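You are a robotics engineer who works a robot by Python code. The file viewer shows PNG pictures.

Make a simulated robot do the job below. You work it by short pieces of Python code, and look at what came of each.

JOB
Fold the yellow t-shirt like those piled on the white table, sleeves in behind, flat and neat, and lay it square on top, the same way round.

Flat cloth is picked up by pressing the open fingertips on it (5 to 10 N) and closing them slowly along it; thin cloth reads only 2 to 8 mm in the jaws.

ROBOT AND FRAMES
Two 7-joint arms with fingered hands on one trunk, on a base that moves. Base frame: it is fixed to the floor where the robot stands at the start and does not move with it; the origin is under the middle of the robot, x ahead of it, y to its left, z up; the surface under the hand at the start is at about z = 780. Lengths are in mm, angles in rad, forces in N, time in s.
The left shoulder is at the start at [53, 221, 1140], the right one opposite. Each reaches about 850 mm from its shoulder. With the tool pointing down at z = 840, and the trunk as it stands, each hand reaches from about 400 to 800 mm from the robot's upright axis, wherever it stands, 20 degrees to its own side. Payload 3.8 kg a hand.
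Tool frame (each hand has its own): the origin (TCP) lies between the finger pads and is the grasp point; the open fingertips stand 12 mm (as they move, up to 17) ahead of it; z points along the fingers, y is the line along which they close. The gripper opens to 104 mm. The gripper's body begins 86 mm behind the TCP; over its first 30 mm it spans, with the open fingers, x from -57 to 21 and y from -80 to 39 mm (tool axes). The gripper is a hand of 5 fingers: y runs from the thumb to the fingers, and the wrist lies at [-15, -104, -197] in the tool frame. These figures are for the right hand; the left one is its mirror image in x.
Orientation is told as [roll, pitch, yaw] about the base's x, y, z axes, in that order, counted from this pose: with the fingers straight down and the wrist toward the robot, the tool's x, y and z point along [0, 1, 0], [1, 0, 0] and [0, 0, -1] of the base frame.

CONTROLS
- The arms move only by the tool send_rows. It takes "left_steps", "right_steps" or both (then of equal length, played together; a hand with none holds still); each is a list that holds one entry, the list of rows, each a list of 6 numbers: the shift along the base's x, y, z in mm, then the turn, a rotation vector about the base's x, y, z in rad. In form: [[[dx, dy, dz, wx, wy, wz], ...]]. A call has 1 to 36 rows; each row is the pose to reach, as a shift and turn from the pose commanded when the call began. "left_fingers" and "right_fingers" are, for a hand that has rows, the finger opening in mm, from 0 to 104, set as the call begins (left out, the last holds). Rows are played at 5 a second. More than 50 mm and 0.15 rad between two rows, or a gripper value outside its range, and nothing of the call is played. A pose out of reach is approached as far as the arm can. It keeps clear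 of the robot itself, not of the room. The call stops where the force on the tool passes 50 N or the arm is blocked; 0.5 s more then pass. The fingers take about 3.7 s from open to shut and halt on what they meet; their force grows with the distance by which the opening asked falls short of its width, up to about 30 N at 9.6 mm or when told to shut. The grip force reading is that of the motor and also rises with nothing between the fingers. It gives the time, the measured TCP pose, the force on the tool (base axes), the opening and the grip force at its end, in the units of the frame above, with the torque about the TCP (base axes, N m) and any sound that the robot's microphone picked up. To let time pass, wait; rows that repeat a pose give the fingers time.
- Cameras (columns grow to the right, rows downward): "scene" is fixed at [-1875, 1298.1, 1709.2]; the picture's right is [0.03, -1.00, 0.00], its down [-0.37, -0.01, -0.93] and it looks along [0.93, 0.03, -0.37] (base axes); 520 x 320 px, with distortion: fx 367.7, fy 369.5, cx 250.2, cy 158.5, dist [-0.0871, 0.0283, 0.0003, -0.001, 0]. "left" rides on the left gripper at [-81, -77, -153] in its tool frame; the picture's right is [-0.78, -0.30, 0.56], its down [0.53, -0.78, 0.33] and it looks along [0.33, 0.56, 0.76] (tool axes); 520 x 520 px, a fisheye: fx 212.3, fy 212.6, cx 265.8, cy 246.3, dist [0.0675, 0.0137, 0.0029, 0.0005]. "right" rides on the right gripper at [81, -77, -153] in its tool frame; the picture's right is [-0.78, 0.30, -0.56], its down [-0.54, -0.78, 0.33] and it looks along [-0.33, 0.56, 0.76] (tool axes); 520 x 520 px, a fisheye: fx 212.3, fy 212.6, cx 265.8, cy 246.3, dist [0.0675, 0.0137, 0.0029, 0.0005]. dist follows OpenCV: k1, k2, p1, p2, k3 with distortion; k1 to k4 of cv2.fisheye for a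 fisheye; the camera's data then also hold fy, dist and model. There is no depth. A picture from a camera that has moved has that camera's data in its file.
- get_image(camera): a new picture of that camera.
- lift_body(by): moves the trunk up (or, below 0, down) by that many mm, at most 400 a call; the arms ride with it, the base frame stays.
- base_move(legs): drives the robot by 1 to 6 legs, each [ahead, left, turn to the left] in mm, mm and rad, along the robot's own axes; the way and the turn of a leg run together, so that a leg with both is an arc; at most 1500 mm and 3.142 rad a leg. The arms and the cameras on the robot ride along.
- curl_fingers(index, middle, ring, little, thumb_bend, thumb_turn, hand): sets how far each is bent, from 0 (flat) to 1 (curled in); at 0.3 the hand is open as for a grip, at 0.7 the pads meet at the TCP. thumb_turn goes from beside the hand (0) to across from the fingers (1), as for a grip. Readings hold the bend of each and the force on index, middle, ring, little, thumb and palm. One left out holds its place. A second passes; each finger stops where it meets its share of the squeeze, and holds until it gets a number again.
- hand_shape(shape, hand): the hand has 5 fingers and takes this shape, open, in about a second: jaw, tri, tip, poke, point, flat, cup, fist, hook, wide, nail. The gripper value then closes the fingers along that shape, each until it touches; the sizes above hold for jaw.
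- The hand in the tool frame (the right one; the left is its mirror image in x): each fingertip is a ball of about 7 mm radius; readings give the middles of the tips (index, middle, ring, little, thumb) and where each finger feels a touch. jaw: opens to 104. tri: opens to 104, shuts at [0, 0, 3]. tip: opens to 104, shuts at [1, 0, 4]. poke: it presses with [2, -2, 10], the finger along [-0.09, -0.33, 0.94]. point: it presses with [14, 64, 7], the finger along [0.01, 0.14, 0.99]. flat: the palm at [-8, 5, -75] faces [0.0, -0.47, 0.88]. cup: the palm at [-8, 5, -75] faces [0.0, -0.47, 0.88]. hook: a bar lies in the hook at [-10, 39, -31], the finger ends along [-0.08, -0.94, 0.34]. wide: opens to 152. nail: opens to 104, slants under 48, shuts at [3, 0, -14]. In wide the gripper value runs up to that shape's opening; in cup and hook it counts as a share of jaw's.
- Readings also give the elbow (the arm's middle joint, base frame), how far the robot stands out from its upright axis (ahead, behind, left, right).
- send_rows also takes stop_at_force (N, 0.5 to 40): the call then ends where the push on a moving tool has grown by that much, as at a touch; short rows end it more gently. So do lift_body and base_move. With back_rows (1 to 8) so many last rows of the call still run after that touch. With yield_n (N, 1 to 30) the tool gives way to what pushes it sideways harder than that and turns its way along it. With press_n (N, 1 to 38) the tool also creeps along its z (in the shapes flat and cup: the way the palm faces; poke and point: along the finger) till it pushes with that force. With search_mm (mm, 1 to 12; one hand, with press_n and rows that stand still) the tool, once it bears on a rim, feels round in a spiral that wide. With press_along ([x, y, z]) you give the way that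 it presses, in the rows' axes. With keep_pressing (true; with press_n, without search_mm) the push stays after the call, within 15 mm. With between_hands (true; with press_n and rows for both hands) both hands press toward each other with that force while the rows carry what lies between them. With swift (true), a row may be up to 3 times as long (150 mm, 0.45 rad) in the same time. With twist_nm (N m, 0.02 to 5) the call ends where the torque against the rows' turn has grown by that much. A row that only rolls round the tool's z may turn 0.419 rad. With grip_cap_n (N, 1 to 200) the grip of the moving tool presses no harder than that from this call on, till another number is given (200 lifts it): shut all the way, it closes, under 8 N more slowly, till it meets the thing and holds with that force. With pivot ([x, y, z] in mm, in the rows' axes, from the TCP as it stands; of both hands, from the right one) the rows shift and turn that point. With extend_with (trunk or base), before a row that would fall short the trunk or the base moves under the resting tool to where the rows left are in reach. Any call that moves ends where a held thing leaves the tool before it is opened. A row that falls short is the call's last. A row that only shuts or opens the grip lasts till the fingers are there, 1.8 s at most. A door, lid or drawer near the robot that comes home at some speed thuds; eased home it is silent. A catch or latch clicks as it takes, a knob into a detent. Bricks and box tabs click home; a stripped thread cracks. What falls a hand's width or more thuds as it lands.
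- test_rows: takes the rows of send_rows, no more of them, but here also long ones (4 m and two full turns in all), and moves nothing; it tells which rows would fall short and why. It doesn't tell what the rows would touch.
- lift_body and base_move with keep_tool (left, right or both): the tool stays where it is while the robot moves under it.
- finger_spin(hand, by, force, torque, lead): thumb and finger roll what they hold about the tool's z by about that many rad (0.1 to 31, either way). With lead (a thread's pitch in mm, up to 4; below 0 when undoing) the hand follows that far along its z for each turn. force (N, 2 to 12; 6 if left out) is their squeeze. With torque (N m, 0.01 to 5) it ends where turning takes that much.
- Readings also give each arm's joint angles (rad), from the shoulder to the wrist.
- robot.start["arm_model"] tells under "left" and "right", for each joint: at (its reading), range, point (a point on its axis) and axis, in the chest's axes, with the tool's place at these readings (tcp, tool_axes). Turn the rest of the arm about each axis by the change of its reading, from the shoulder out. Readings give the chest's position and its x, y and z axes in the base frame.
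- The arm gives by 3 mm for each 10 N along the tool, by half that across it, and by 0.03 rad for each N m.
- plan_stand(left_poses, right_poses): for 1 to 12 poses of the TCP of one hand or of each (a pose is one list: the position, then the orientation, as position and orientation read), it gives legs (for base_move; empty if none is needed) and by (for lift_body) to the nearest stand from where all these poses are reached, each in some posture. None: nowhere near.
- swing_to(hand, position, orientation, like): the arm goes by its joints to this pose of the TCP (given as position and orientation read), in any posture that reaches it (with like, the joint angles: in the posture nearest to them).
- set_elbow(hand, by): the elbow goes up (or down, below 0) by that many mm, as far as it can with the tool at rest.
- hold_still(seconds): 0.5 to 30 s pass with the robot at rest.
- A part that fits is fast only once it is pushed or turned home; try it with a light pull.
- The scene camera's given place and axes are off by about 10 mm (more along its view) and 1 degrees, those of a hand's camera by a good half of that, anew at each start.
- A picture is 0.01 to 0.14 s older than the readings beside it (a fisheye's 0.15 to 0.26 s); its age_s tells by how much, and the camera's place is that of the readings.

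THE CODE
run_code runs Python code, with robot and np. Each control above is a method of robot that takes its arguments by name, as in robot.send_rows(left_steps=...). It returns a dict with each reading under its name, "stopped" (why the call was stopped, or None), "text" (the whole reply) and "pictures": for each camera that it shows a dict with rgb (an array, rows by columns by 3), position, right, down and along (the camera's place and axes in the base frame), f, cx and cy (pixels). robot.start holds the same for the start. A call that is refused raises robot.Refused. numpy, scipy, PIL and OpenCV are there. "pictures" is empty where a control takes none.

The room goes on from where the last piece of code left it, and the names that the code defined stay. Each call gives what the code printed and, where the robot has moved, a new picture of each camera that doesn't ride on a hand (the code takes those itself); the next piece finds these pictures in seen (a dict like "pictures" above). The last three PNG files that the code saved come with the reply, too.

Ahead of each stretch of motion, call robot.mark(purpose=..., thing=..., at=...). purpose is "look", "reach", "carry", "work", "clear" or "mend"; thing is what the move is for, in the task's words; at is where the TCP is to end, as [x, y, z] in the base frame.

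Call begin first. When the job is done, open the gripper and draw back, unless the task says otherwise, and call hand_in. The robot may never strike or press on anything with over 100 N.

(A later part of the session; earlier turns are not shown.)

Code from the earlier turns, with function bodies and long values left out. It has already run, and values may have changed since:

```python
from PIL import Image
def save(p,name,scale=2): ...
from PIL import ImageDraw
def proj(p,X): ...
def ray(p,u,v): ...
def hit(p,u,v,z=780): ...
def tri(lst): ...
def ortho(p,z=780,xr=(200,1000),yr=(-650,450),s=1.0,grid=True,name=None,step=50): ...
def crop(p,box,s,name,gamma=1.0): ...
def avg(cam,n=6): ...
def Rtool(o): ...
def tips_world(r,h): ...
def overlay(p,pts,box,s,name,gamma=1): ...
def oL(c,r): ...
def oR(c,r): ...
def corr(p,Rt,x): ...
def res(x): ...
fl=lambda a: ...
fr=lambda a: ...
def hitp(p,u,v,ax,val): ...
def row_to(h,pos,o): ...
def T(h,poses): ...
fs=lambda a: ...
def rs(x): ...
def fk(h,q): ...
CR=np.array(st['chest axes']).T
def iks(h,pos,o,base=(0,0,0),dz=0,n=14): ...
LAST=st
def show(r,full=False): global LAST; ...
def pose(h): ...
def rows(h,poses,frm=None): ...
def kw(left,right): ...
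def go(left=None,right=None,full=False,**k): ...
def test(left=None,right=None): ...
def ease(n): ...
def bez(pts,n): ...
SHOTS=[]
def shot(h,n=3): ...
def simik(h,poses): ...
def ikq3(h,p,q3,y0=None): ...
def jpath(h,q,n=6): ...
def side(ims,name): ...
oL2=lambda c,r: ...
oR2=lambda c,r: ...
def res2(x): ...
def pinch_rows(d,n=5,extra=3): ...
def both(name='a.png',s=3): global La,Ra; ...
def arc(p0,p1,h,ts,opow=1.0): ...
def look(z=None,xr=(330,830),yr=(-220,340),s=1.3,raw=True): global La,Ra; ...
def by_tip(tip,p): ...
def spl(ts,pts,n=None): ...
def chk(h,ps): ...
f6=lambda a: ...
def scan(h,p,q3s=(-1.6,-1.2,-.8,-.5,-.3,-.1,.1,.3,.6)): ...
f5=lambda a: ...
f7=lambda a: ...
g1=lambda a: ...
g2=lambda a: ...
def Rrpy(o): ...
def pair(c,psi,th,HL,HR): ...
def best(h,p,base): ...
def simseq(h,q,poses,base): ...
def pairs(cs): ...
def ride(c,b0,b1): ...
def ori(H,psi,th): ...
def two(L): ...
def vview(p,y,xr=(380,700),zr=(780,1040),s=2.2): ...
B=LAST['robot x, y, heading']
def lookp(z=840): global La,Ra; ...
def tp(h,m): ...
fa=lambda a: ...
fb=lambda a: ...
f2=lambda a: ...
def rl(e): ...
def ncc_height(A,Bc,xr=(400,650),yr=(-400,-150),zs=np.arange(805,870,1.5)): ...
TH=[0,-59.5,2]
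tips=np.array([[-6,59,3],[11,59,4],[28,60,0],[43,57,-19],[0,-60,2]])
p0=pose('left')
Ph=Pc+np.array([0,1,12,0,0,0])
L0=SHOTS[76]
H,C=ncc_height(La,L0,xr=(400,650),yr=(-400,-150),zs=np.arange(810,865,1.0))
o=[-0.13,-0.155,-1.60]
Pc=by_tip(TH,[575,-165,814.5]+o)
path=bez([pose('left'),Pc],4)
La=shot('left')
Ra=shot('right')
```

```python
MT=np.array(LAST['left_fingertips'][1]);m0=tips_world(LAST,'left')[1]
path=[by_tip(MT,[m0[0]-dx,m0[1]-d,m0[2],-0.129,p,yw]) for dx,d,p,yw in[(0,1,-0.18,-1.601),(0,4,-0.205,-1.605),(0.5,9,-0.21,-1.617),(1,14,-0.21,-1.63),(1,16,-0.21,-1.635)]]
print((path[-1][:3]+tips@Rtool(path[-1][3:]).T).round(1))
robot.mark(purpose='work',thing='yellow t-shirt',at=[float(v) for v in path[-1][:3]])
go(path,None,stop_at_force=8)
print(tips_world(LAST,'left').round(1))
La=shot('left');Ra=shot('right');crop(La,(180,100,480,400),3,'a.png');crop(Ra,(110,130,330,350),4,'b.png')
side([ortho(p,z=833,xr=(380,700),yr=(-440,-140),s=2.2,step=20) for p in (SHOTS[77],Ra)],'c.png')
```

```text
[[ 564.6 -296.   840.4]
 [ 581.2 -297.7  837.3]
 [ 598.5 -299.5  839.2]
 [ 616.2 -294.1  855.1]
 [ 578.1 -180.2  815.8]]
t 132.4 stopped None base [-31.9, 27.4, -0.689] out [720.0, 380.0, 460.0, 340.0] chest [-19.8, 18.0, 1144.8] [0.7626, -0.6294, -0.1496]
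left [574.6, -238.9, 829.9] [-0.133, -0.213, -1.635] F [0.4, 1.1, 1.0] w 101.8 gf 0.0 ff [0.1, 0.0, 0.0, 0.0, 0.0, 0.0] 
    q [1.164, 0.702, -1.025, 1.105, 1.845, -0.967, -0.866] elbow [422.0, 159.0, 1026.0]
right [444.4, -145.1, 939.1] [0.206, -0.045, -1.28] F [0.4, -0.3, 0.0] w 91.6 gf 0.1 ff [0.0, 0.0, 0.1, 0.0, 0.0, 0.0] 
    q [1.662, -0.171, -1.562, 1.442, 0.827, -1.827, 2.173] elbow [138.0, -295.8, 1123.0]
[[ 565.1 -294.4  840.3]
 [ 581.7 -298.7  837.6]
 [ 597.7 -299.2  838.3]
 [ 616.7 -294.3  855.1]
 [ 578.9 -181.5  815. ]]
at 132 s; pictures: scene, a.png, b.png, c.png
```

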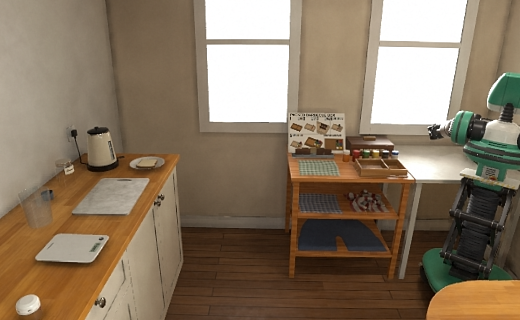

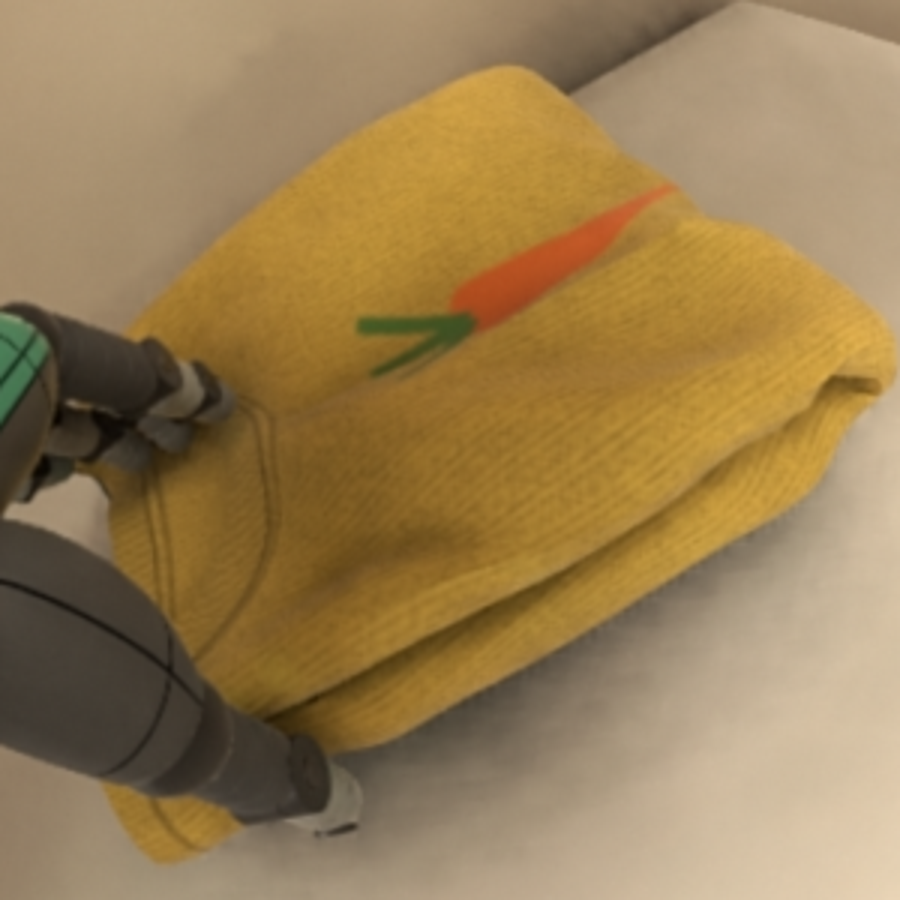

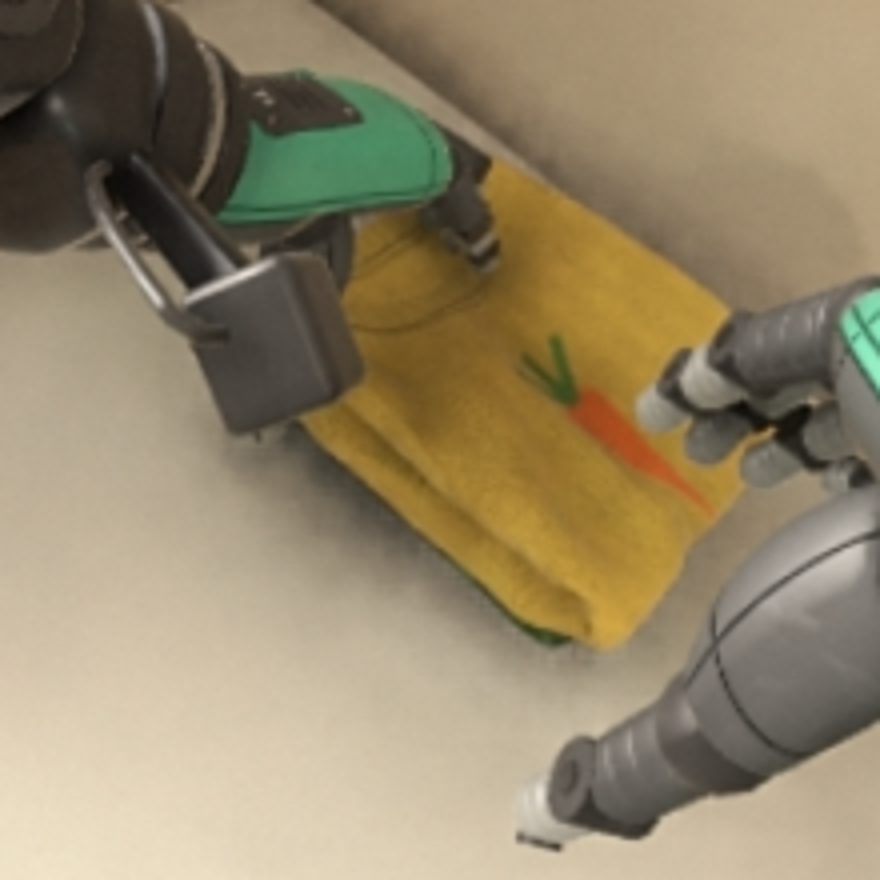

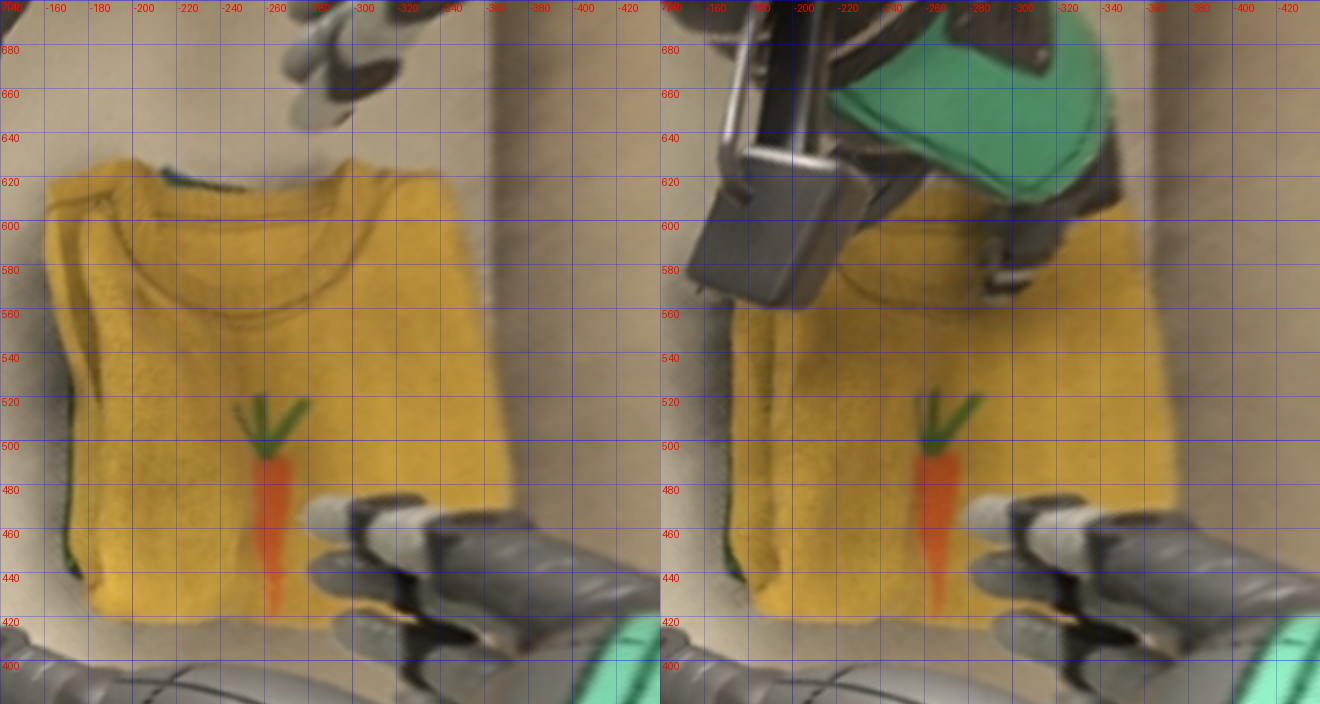

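```python
side([ortho(p,z=822,xr=(400,660),yr=(-420,-140),s=2.4,step=20) for p in (SHOTS[78],La)],'a.png')
crop(La,(190,260,370,420),6,'b.png',0.8)
```

```text
at 132 s; pictures: a.png, b.png
```

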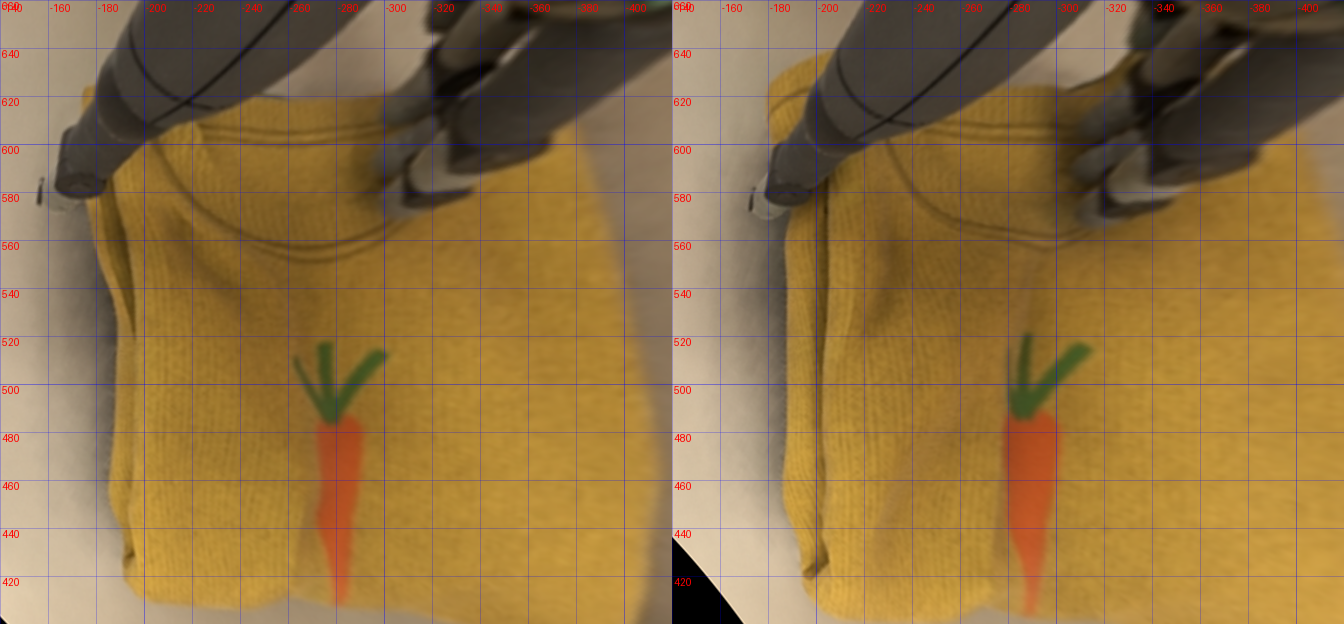

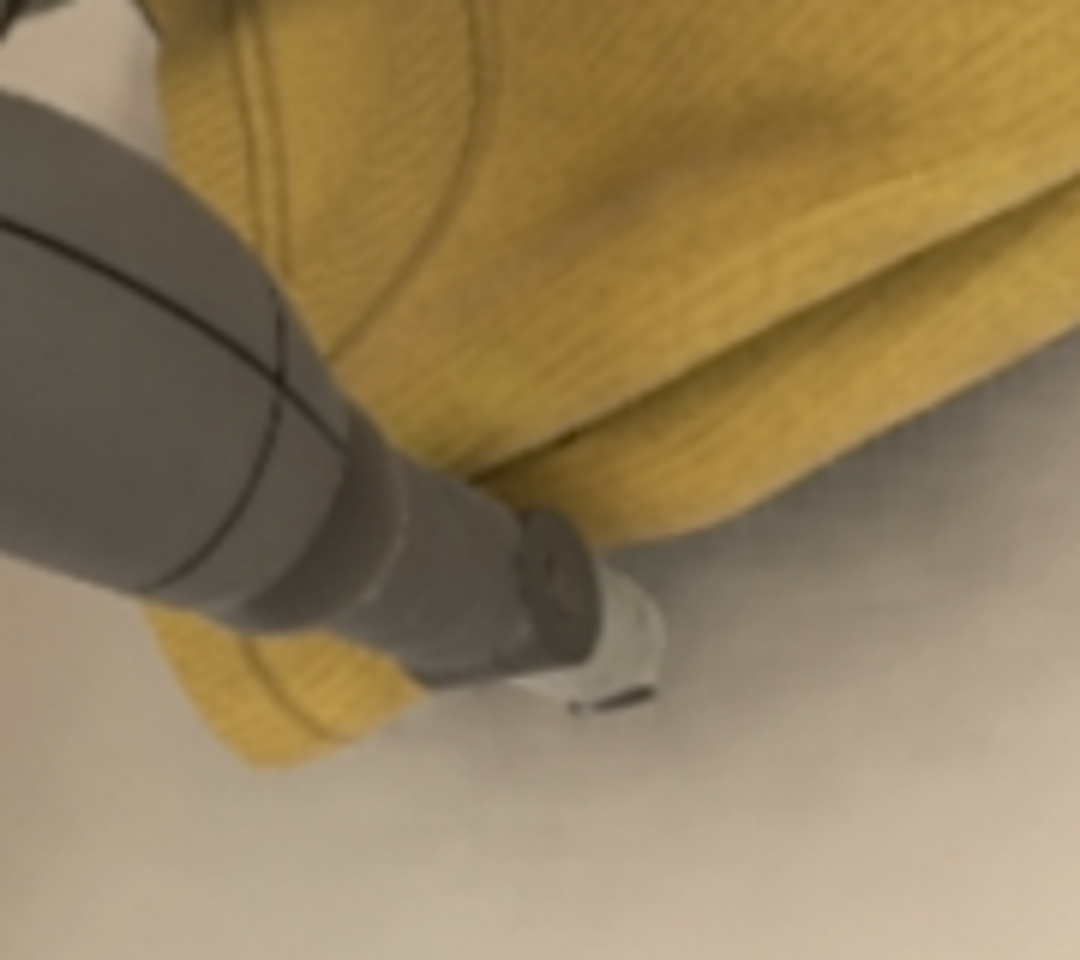

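```python
path=[by_tip(MT,[m0[0]-dx,m0[1]-d,m0[2],-0.131,p,yw]) for dx,d,p,yw in[(1,19,-0.208,-1.64),(1,24,-0.2,-1.645),(1,27,-0.195,-1.65)]]
print((path[-1][:3]+tips@Rtool(path[-1][3:]).T).round(1))
robot.mark(purpose='work',thing='yellow t-shirt',at=[float(v) for v in path[-1][:3]])
go(path,None,stop_at_force=6)
print(tips_world(LAST,'left').round(1))
La=shot('left');Ra=shot('right');crop(La,(180,100,500,420),3,'a.png');crop(Ra,(110,130,330,350),4,'b.png')
side([ortho(La,z=828,xr=(380,700),yr=(-440,-140),s=2.2,step=20),ortho(Ra,z=833,xr=(380,700),yr=(-440,-140),s=2.2,step=20)],'c.png')
```

```text
[[ 564.6 -306.8  840.4]
 [ 581.2 -308.7  837.3]
 [ 598.5 -310.7  839.2]
 [ 616.3 -305.9  855.2]
 [ 579.9 -190.8  817.6]]
t 133.6 stopped None base [-31.9, 27.4, -0.689] out [720.0, 380.0, 450.0, 340.0] chest [-19.9, 18.0, 1144.9] [0.7626, -0.6294, -0.1494]
left [574.9, -249.0, 831.5] [-0.129, -0.194, -1.648] F [-0.1, 0.6, 1.5] w 101.0 gf 0.0 ff [0.0, 0.0, 0.0, 0.0, 0.0, 0.0] 
    q [1.196, 0.658, -1.037, 1.052, 1.824, -0.99, -0.864] elbow [421.9, 145.0, 1028.2]
right [444.3, -145.0, 939.2] [0.206, -0.045, -1.28] F [0.6, 0.0, -0.1] w 91.6 gf 0.0 ff [0.0, 0.0, 0.0, 0.0, 0.1, 0.1] 
    q [1.662, -0.171, -1.562, 1.442, 0.827, -1.827, 2.173] elbow [138.0, -295.8, 1123.0]
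[[ 565.  -303.3  839.1]
 [ 580.8 -307.8  837.2]
 [ 597.2 -309.7  838.9]
 [ 616.2 -305.4  855.8]
 [ 579.4 -190.1  818.9]]
at 134 s; pictures: scene, a.png, b.png, c.png
```

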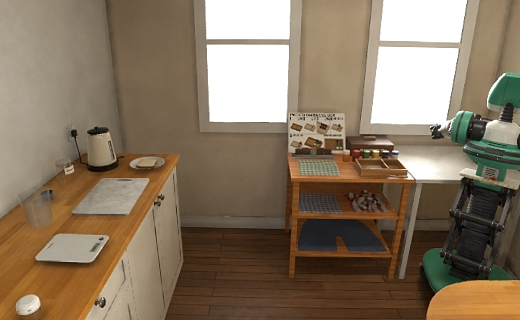

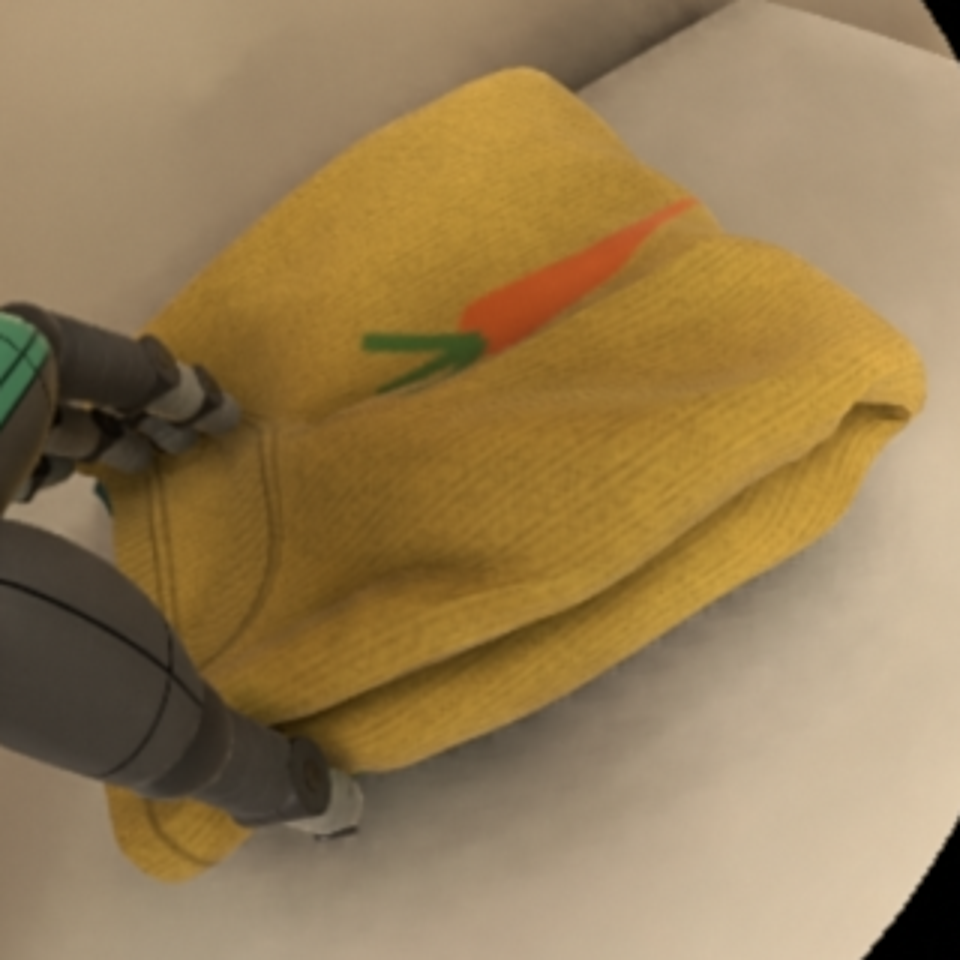

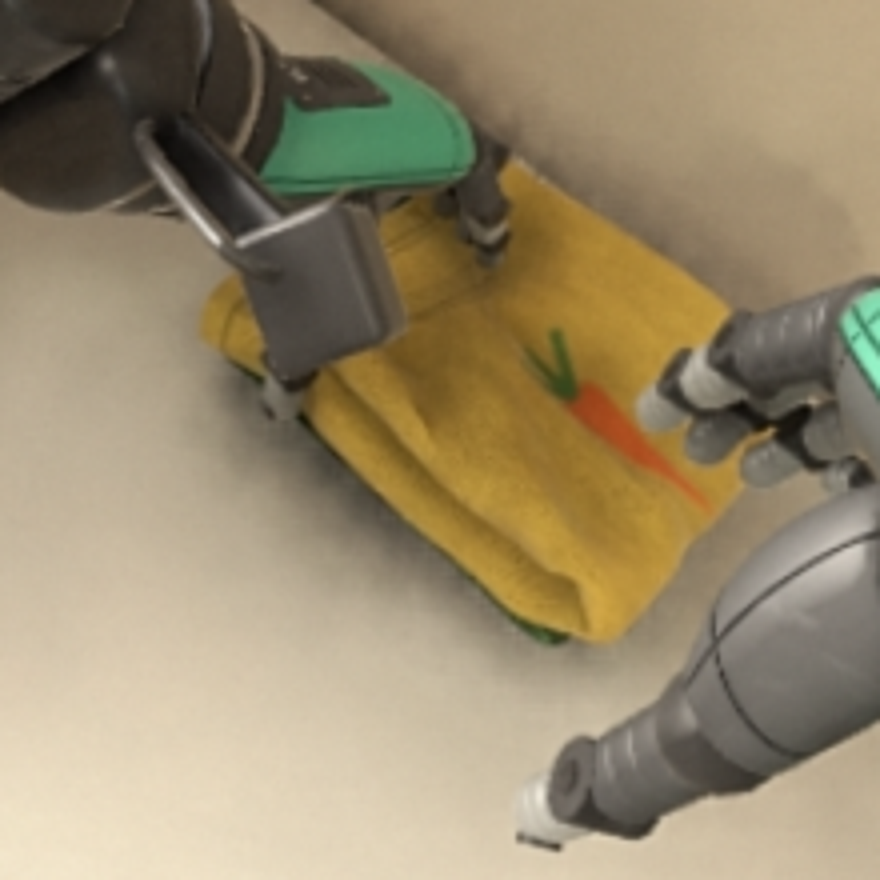

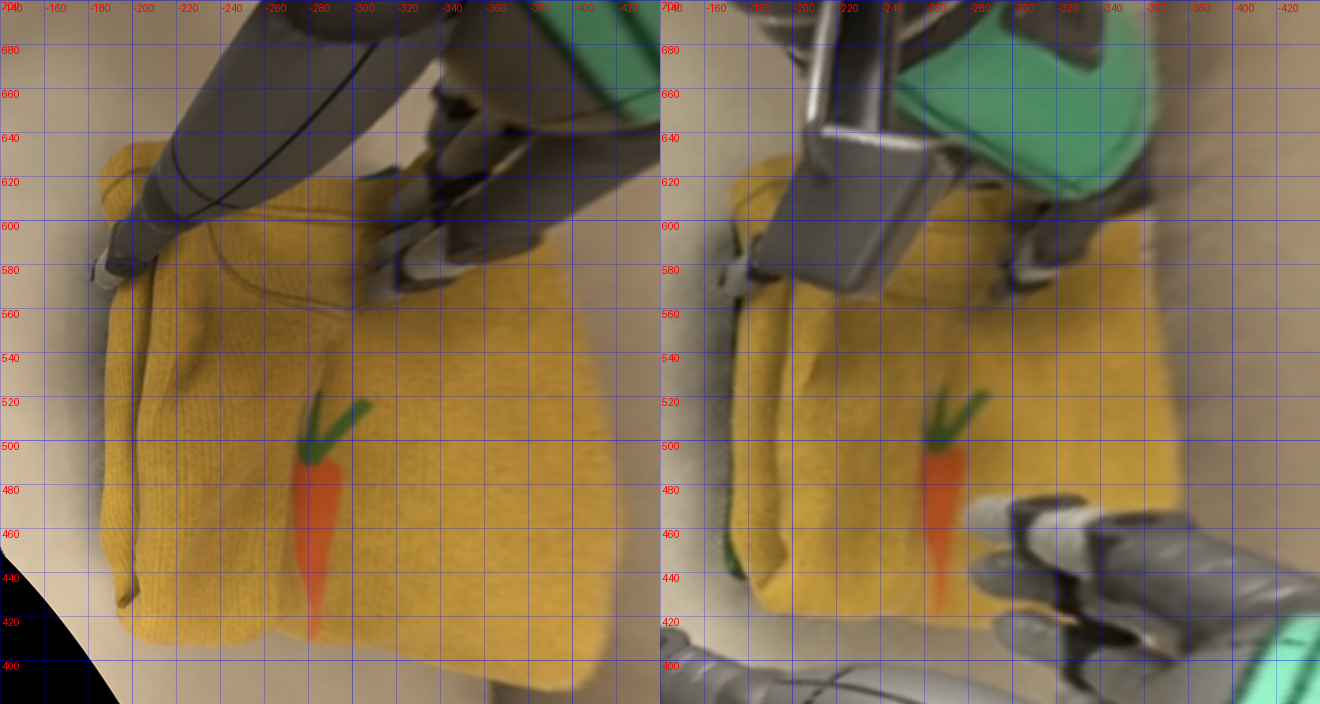

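```python
def small(p,s=1): 
    return Image.fromarray(np.asarray(p['rgb'])).resize((520*s,520*s))
def grid(idx,name,n=3):
    ims=[small(SHOTS[i]) for i in idx]
    G=Image.new('RGB',(520*n,520*((len(ims)+n-1)//n)))
    for k,im in enumerate(ims):
        ImageDraw.Draw(im).text((5,5),str(idx[k]),fill=(255,255,255));G.paste(im,(520*(k%n),520*(k//n)))
    G.save(name)
grid([54,56,60,55,57,61],'a.png');grid([62,64,66,63,65,67],'b.png');grid([68,70,72,69,71,73],'c.png')
```

```text
at 134 s; pictures: a.png, b.png, c.png
```

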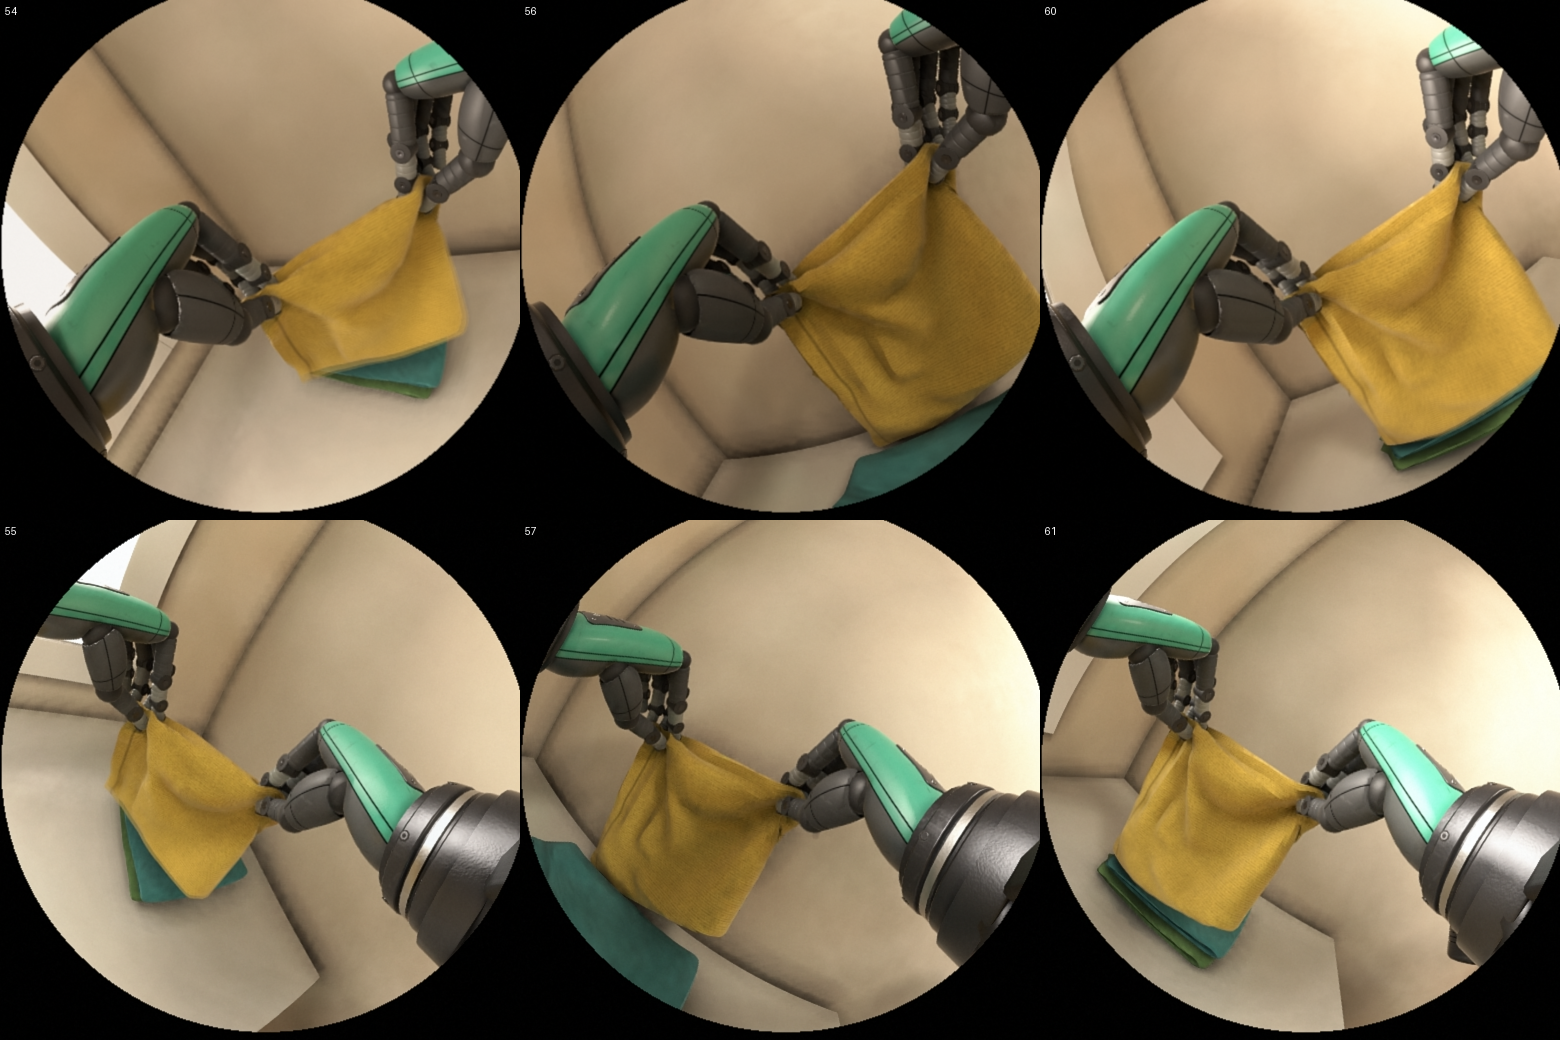

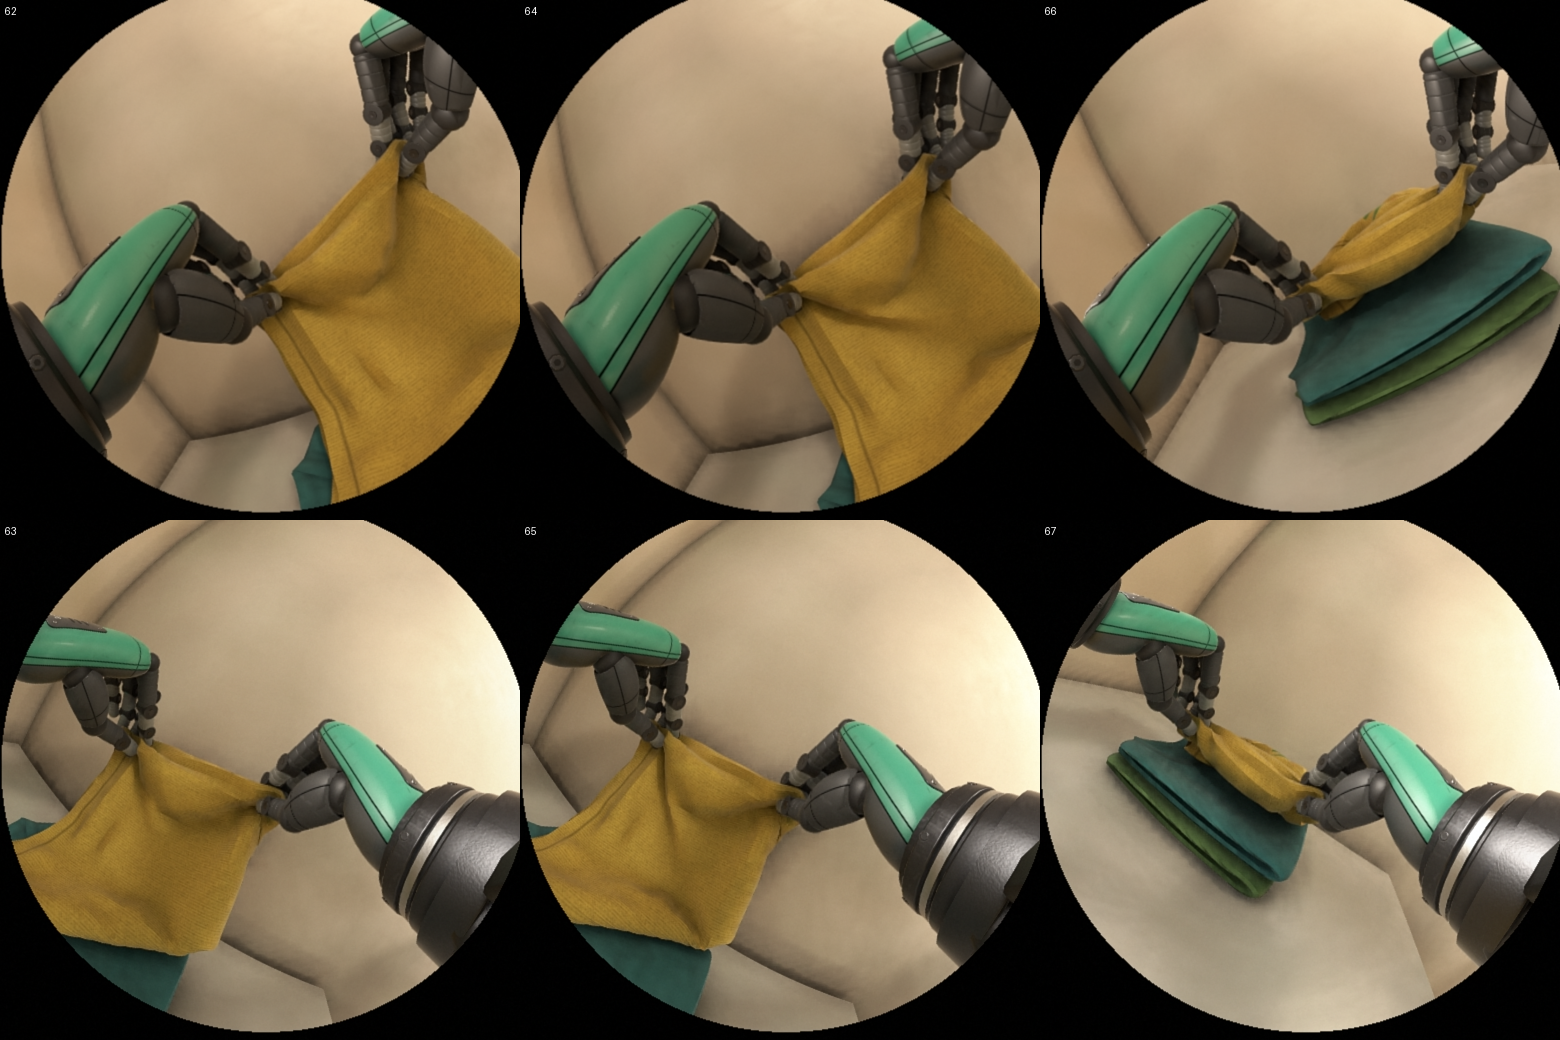

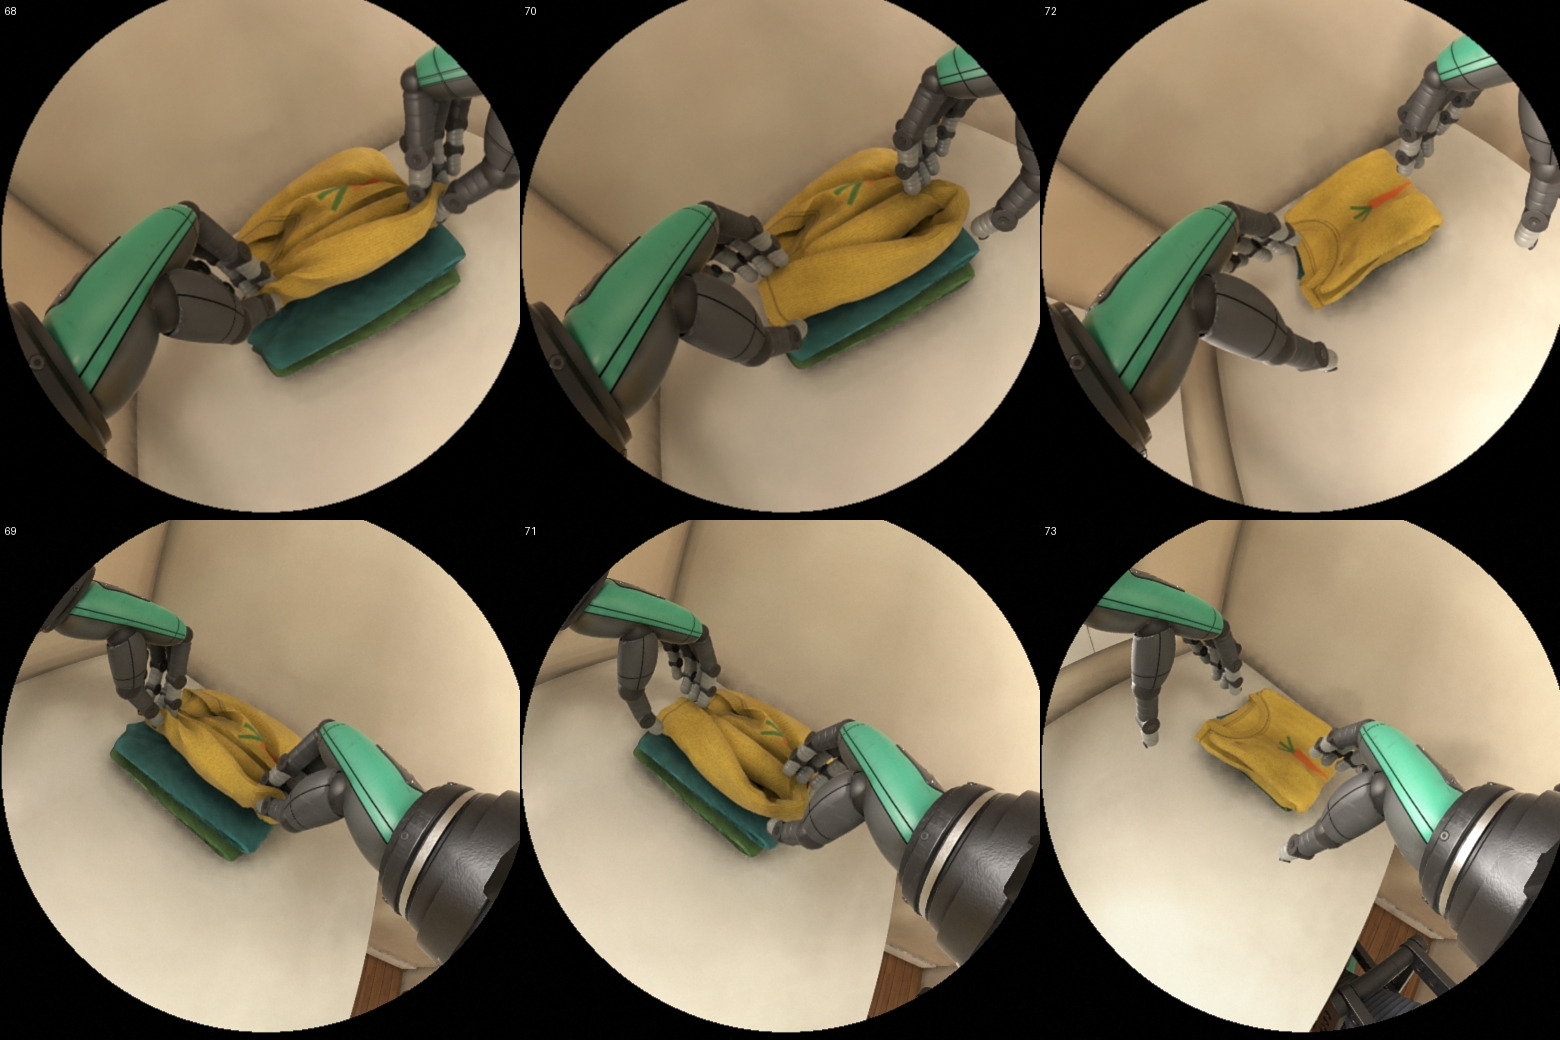

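```python
print([(i,SHOTS[i]['h'],SHOTS[i]['position'].round()) for i in range(76,len(SHOTS))])
def ph(A,Bc,zs=np.arange(810,895,1.5),th=0.55):
    H,C=ncc_height(A,Bc,xr=(400,650),yr=(-400,-150),zs=zs)
    print('      ',' '.join('%4d'%y for y in range(-185,-381,-15)))
    for x in range(620,419,-20):
        print(x,'  ',' '.join(('%4d'%H[650-x,-150-y] if C[650-x,-150-y]>th else '   .') for y in range(-185,-381,-15)))
ph(SHOTS[76],SHOTS[78]);ph(SHOTS[78],SHOTS[84]);ph(SHOTS[84],SHOTS[85])
side([ortho(SHOTS[i],z=860,xr=(380,700),yr=(-400,-160),s=1.6,step=20) for i in (76,77,78,84)],'a.png')
side([ortho(SHOTS[i],z=845,xr=(380,700),yr=(-400,-160),s=1.6,step=20) for i in (76,77,78,84)],'b.png')
```

```text
[(76, 'left', array([ 535.,  -75., 1081.])), (77, 'right', array([ 462.,  -40., 1108.])), (78, 'left', array([ 518., -138.,  980.])), (79, 'right', array([ 462.,  -40., 1108.])), (80, 'left', array([ 518., -138.,  969.])), (81, 'right', array([ 462.,  -39., 1108.])), (82, 'left', array([ 524., -144.,  960.])), (83, 'right', array([ 462.,  -40., 1108.])), (84, 'left', array([ 525., -157.,  963.])), (85, 'right', array([ 462.,  -40., 1108.]))]
       -185 -200 -215 -230 -245 -260 -275 -290 -305 -320 -335 -350 -365 -380
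620       .    .    .    .    .    .    .    .    .    .    .    .    .    .
600       .    .    .    .  820    .    .    .    .    .    .    .    .    .
580       .  816  831  826    .    .  825    .    .    .    .    .    .    .
560     810  819  834  832  831  829  828  823  817    .    .  847  846    .
540     810  822  841  837  834  832  829  826    .  861  858  858    .    .
520     810  810  849  852  846  846  847  843    .  862  861  861    .    .
500     810  810  858  849  844  850  850  843    .  865  864  862    .    .
480     810  810  870  861  852  847  843    .    .  867  864  864  861    .
460     810  810  864  859  855  847  841  855    .  865  862  862  861    .
440     810  829  846  847  850  846  838    .    .  862  862  862  859    .
420     822  825  838  837  835  837    .    .    .    .  858  858    .    .
       -185 -200 -215 -230 -245 -260 -275 -290 -305 -320 -335 -350 -365 -380
620       .    .    .    .    .  894  894    .  859  852    .    .    .    .
600       .    .    .    .    .    .    .    .    .    .    .    .    .    .
580       .    .    .    .    .    .    .    .    .    .    .    .    .    .
560       .    .    .    .    .    .    .    .    .    .    .    .    .    .
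540       .    .    .    .    .    .    .    .    .    .    .    .    .    .
520     813    .    .    .    .    .    .    .    .    .    .    .    .    .
500     810    .    .    .    .    .    .    .    .    .    .    .    .    .
480     810    .    .    .    .    .    .    .    .    .    .    .    .    .
460     810    .    .    .    .    .    .  894  894    .    .    .    .    .
440       .    .  864    .    .    .    .  868  864  859    .    .    .    .
420       .    .    .    .    .  880  876  874  859  858  852  840    .    .
       -185 -200 -215 -230 -245 -260 -275 -290 -305 -320 -335 -350 -365 -380
620       .  810    .    .    .    .    .    .    .    .    .    .    .    .
600       .    .    .    .    .    .    .    .    .    .    .    .    .  859
580       .    .    .    .  864  850    .    .    .    .    .    .    .    .
560       .    .    .    .    .    .    .    .    .    .    .    .    .    .
540       .    .    .    .    .    .    .    .    .  879    .    .    .    .
520       .    .    .    .    .    .    .    .  882  882  879    .    .    .
500     853    .    .    .    .  867  864    .  882  882  880    .    .    .
480       .    .    .    .    .    .    .    .    .  880  880    .    .    .
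460       .    .    .    .    .    .    .    .    .    .    .    .    .    .
440       .    .    .    .    .    .    .    .    .    .    .    .    .    .
420       .    .    .  844    .    .    .    .    .  856    .    .    .    .
at 134 s; pictures: a.png, b.png
```

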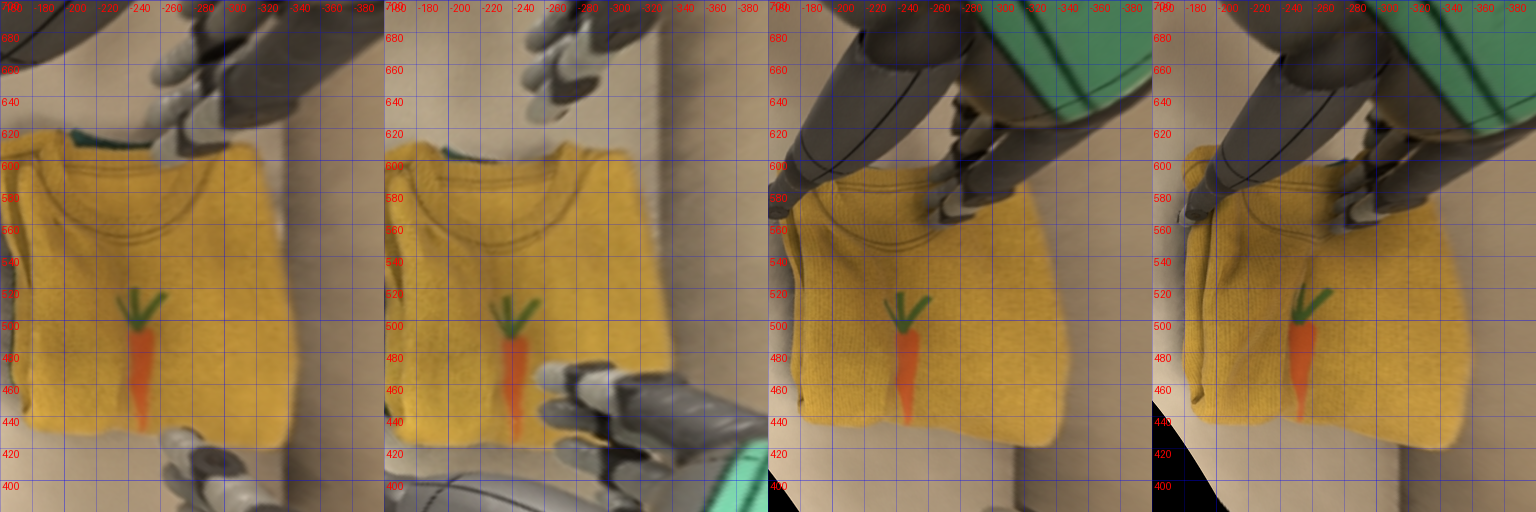

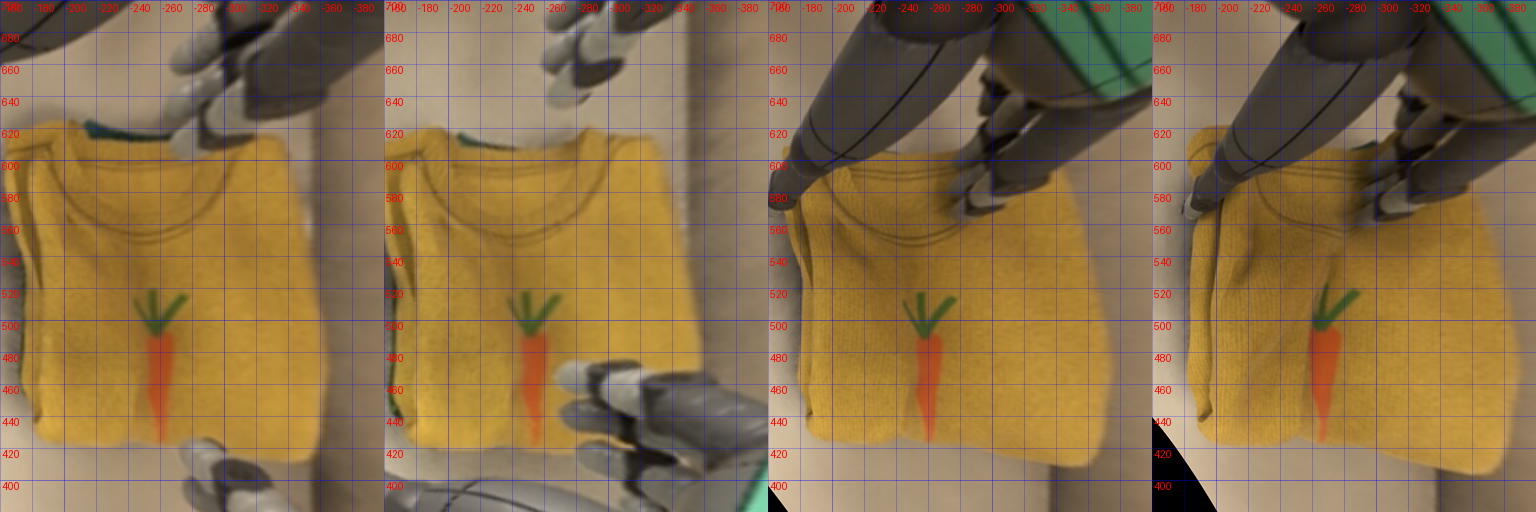

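```python
def world_pts(h,q,base=B):
    Rb=Rrpy([0,0,base[2]]);cp=Rb@np.array([16.6,0,1145.2])+[base[0],base[1],0];cr=Rb@CR
    a,Rr,pts=fk(h,q);W=[cr@np.array(p)+cp for p in pts];t=cr@a+cp;Rw=cr@Rr
    sg=1 if h=='right' else -1
    return dict(sh=W[1],el=W[3],wr=W[5],tcp=t,cam=t+Rw@np.array([81*sg,-77,-153]),palm=t+Rw@np.array([-15*sg,0,-85]),all=W)
for h in('left','right'):
    w=world_pts(h,np.array(LAST[h+'_joint angles']));print(h,{k:np.round(v) for k,v in w.items()})
def segd(a,b,c,d):
    t=np.linspace(0,1,25)[:,None];P=a+(b-a)*t;Q=c+(d-c)*t
    return np.linalg.norm(P[:,None]-Q[None],axis=2).min()
def caps(w): return [('up',w['sh'],w['el'],60),('fore',w['el'],w['wr'],50),('body',w['wr'],w['palm'],50),('hand',w['palm'],w['tcp'],45),('cam',w['cam'],w['cam'],35)]
def clear(ql,qr):
    a=caps(world_pts('left',ql));b=caps(world_pts('right',qr))
    return min((round(segd(x[1],x[2],y[1],y[2])-x[3]-y[3]),x[0],y[0]) for x in a for y in b)
print(clear(np.array(LAST['left_joint angles']),np.array(LAST['right_joint angles'])))
```

```text
left {'sh': array([ 152.,  163., 1139.]), 'el': array([ 423.,  144., 1029.]), 'wr': array([ 627., -113., 1002.]), 'tcp': array([ 576., -249.,  832.]), 'cam': array([ 524., -138.,  977.]), 'palm': array([ 603., -235.,  913.]), 'all': array([[ 108.,  109., 1139.],
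       [ 152.,  163., 1139.],
       [ 232.,  166., 1105.],
       [ 423.,  144., 1029.],
       [ 503.,   72., 1012.],
       [ 627., -113., 1002.],
       [ 618., -153.,  966.]])}
right {'sh': array([-129., -179., 1139.]), 'el': array([ 139., -297., 1123.]), 'wr': array([ 360.,  -54., 1125.]), 'tcp': array([ 445., -146.,  940.]), 'cam': array([ 467.,  -51., 1103.]), 'palm': array([ 414., -152., 1020.]), 'all': array([[ -85., -126., 1139.],
       [-129., -179., 1139.],
       [ -53., -222., 1134.],
       [ 139., -297., 1123.],
       [ 226., -231., 1123.],
       [ 360.,  -54., 1125.],
       [ 379.,  -85., 1084.]])}
(7, 'cam', 'hand')
at 134 s; pictures: none, as the robot has not moved
```

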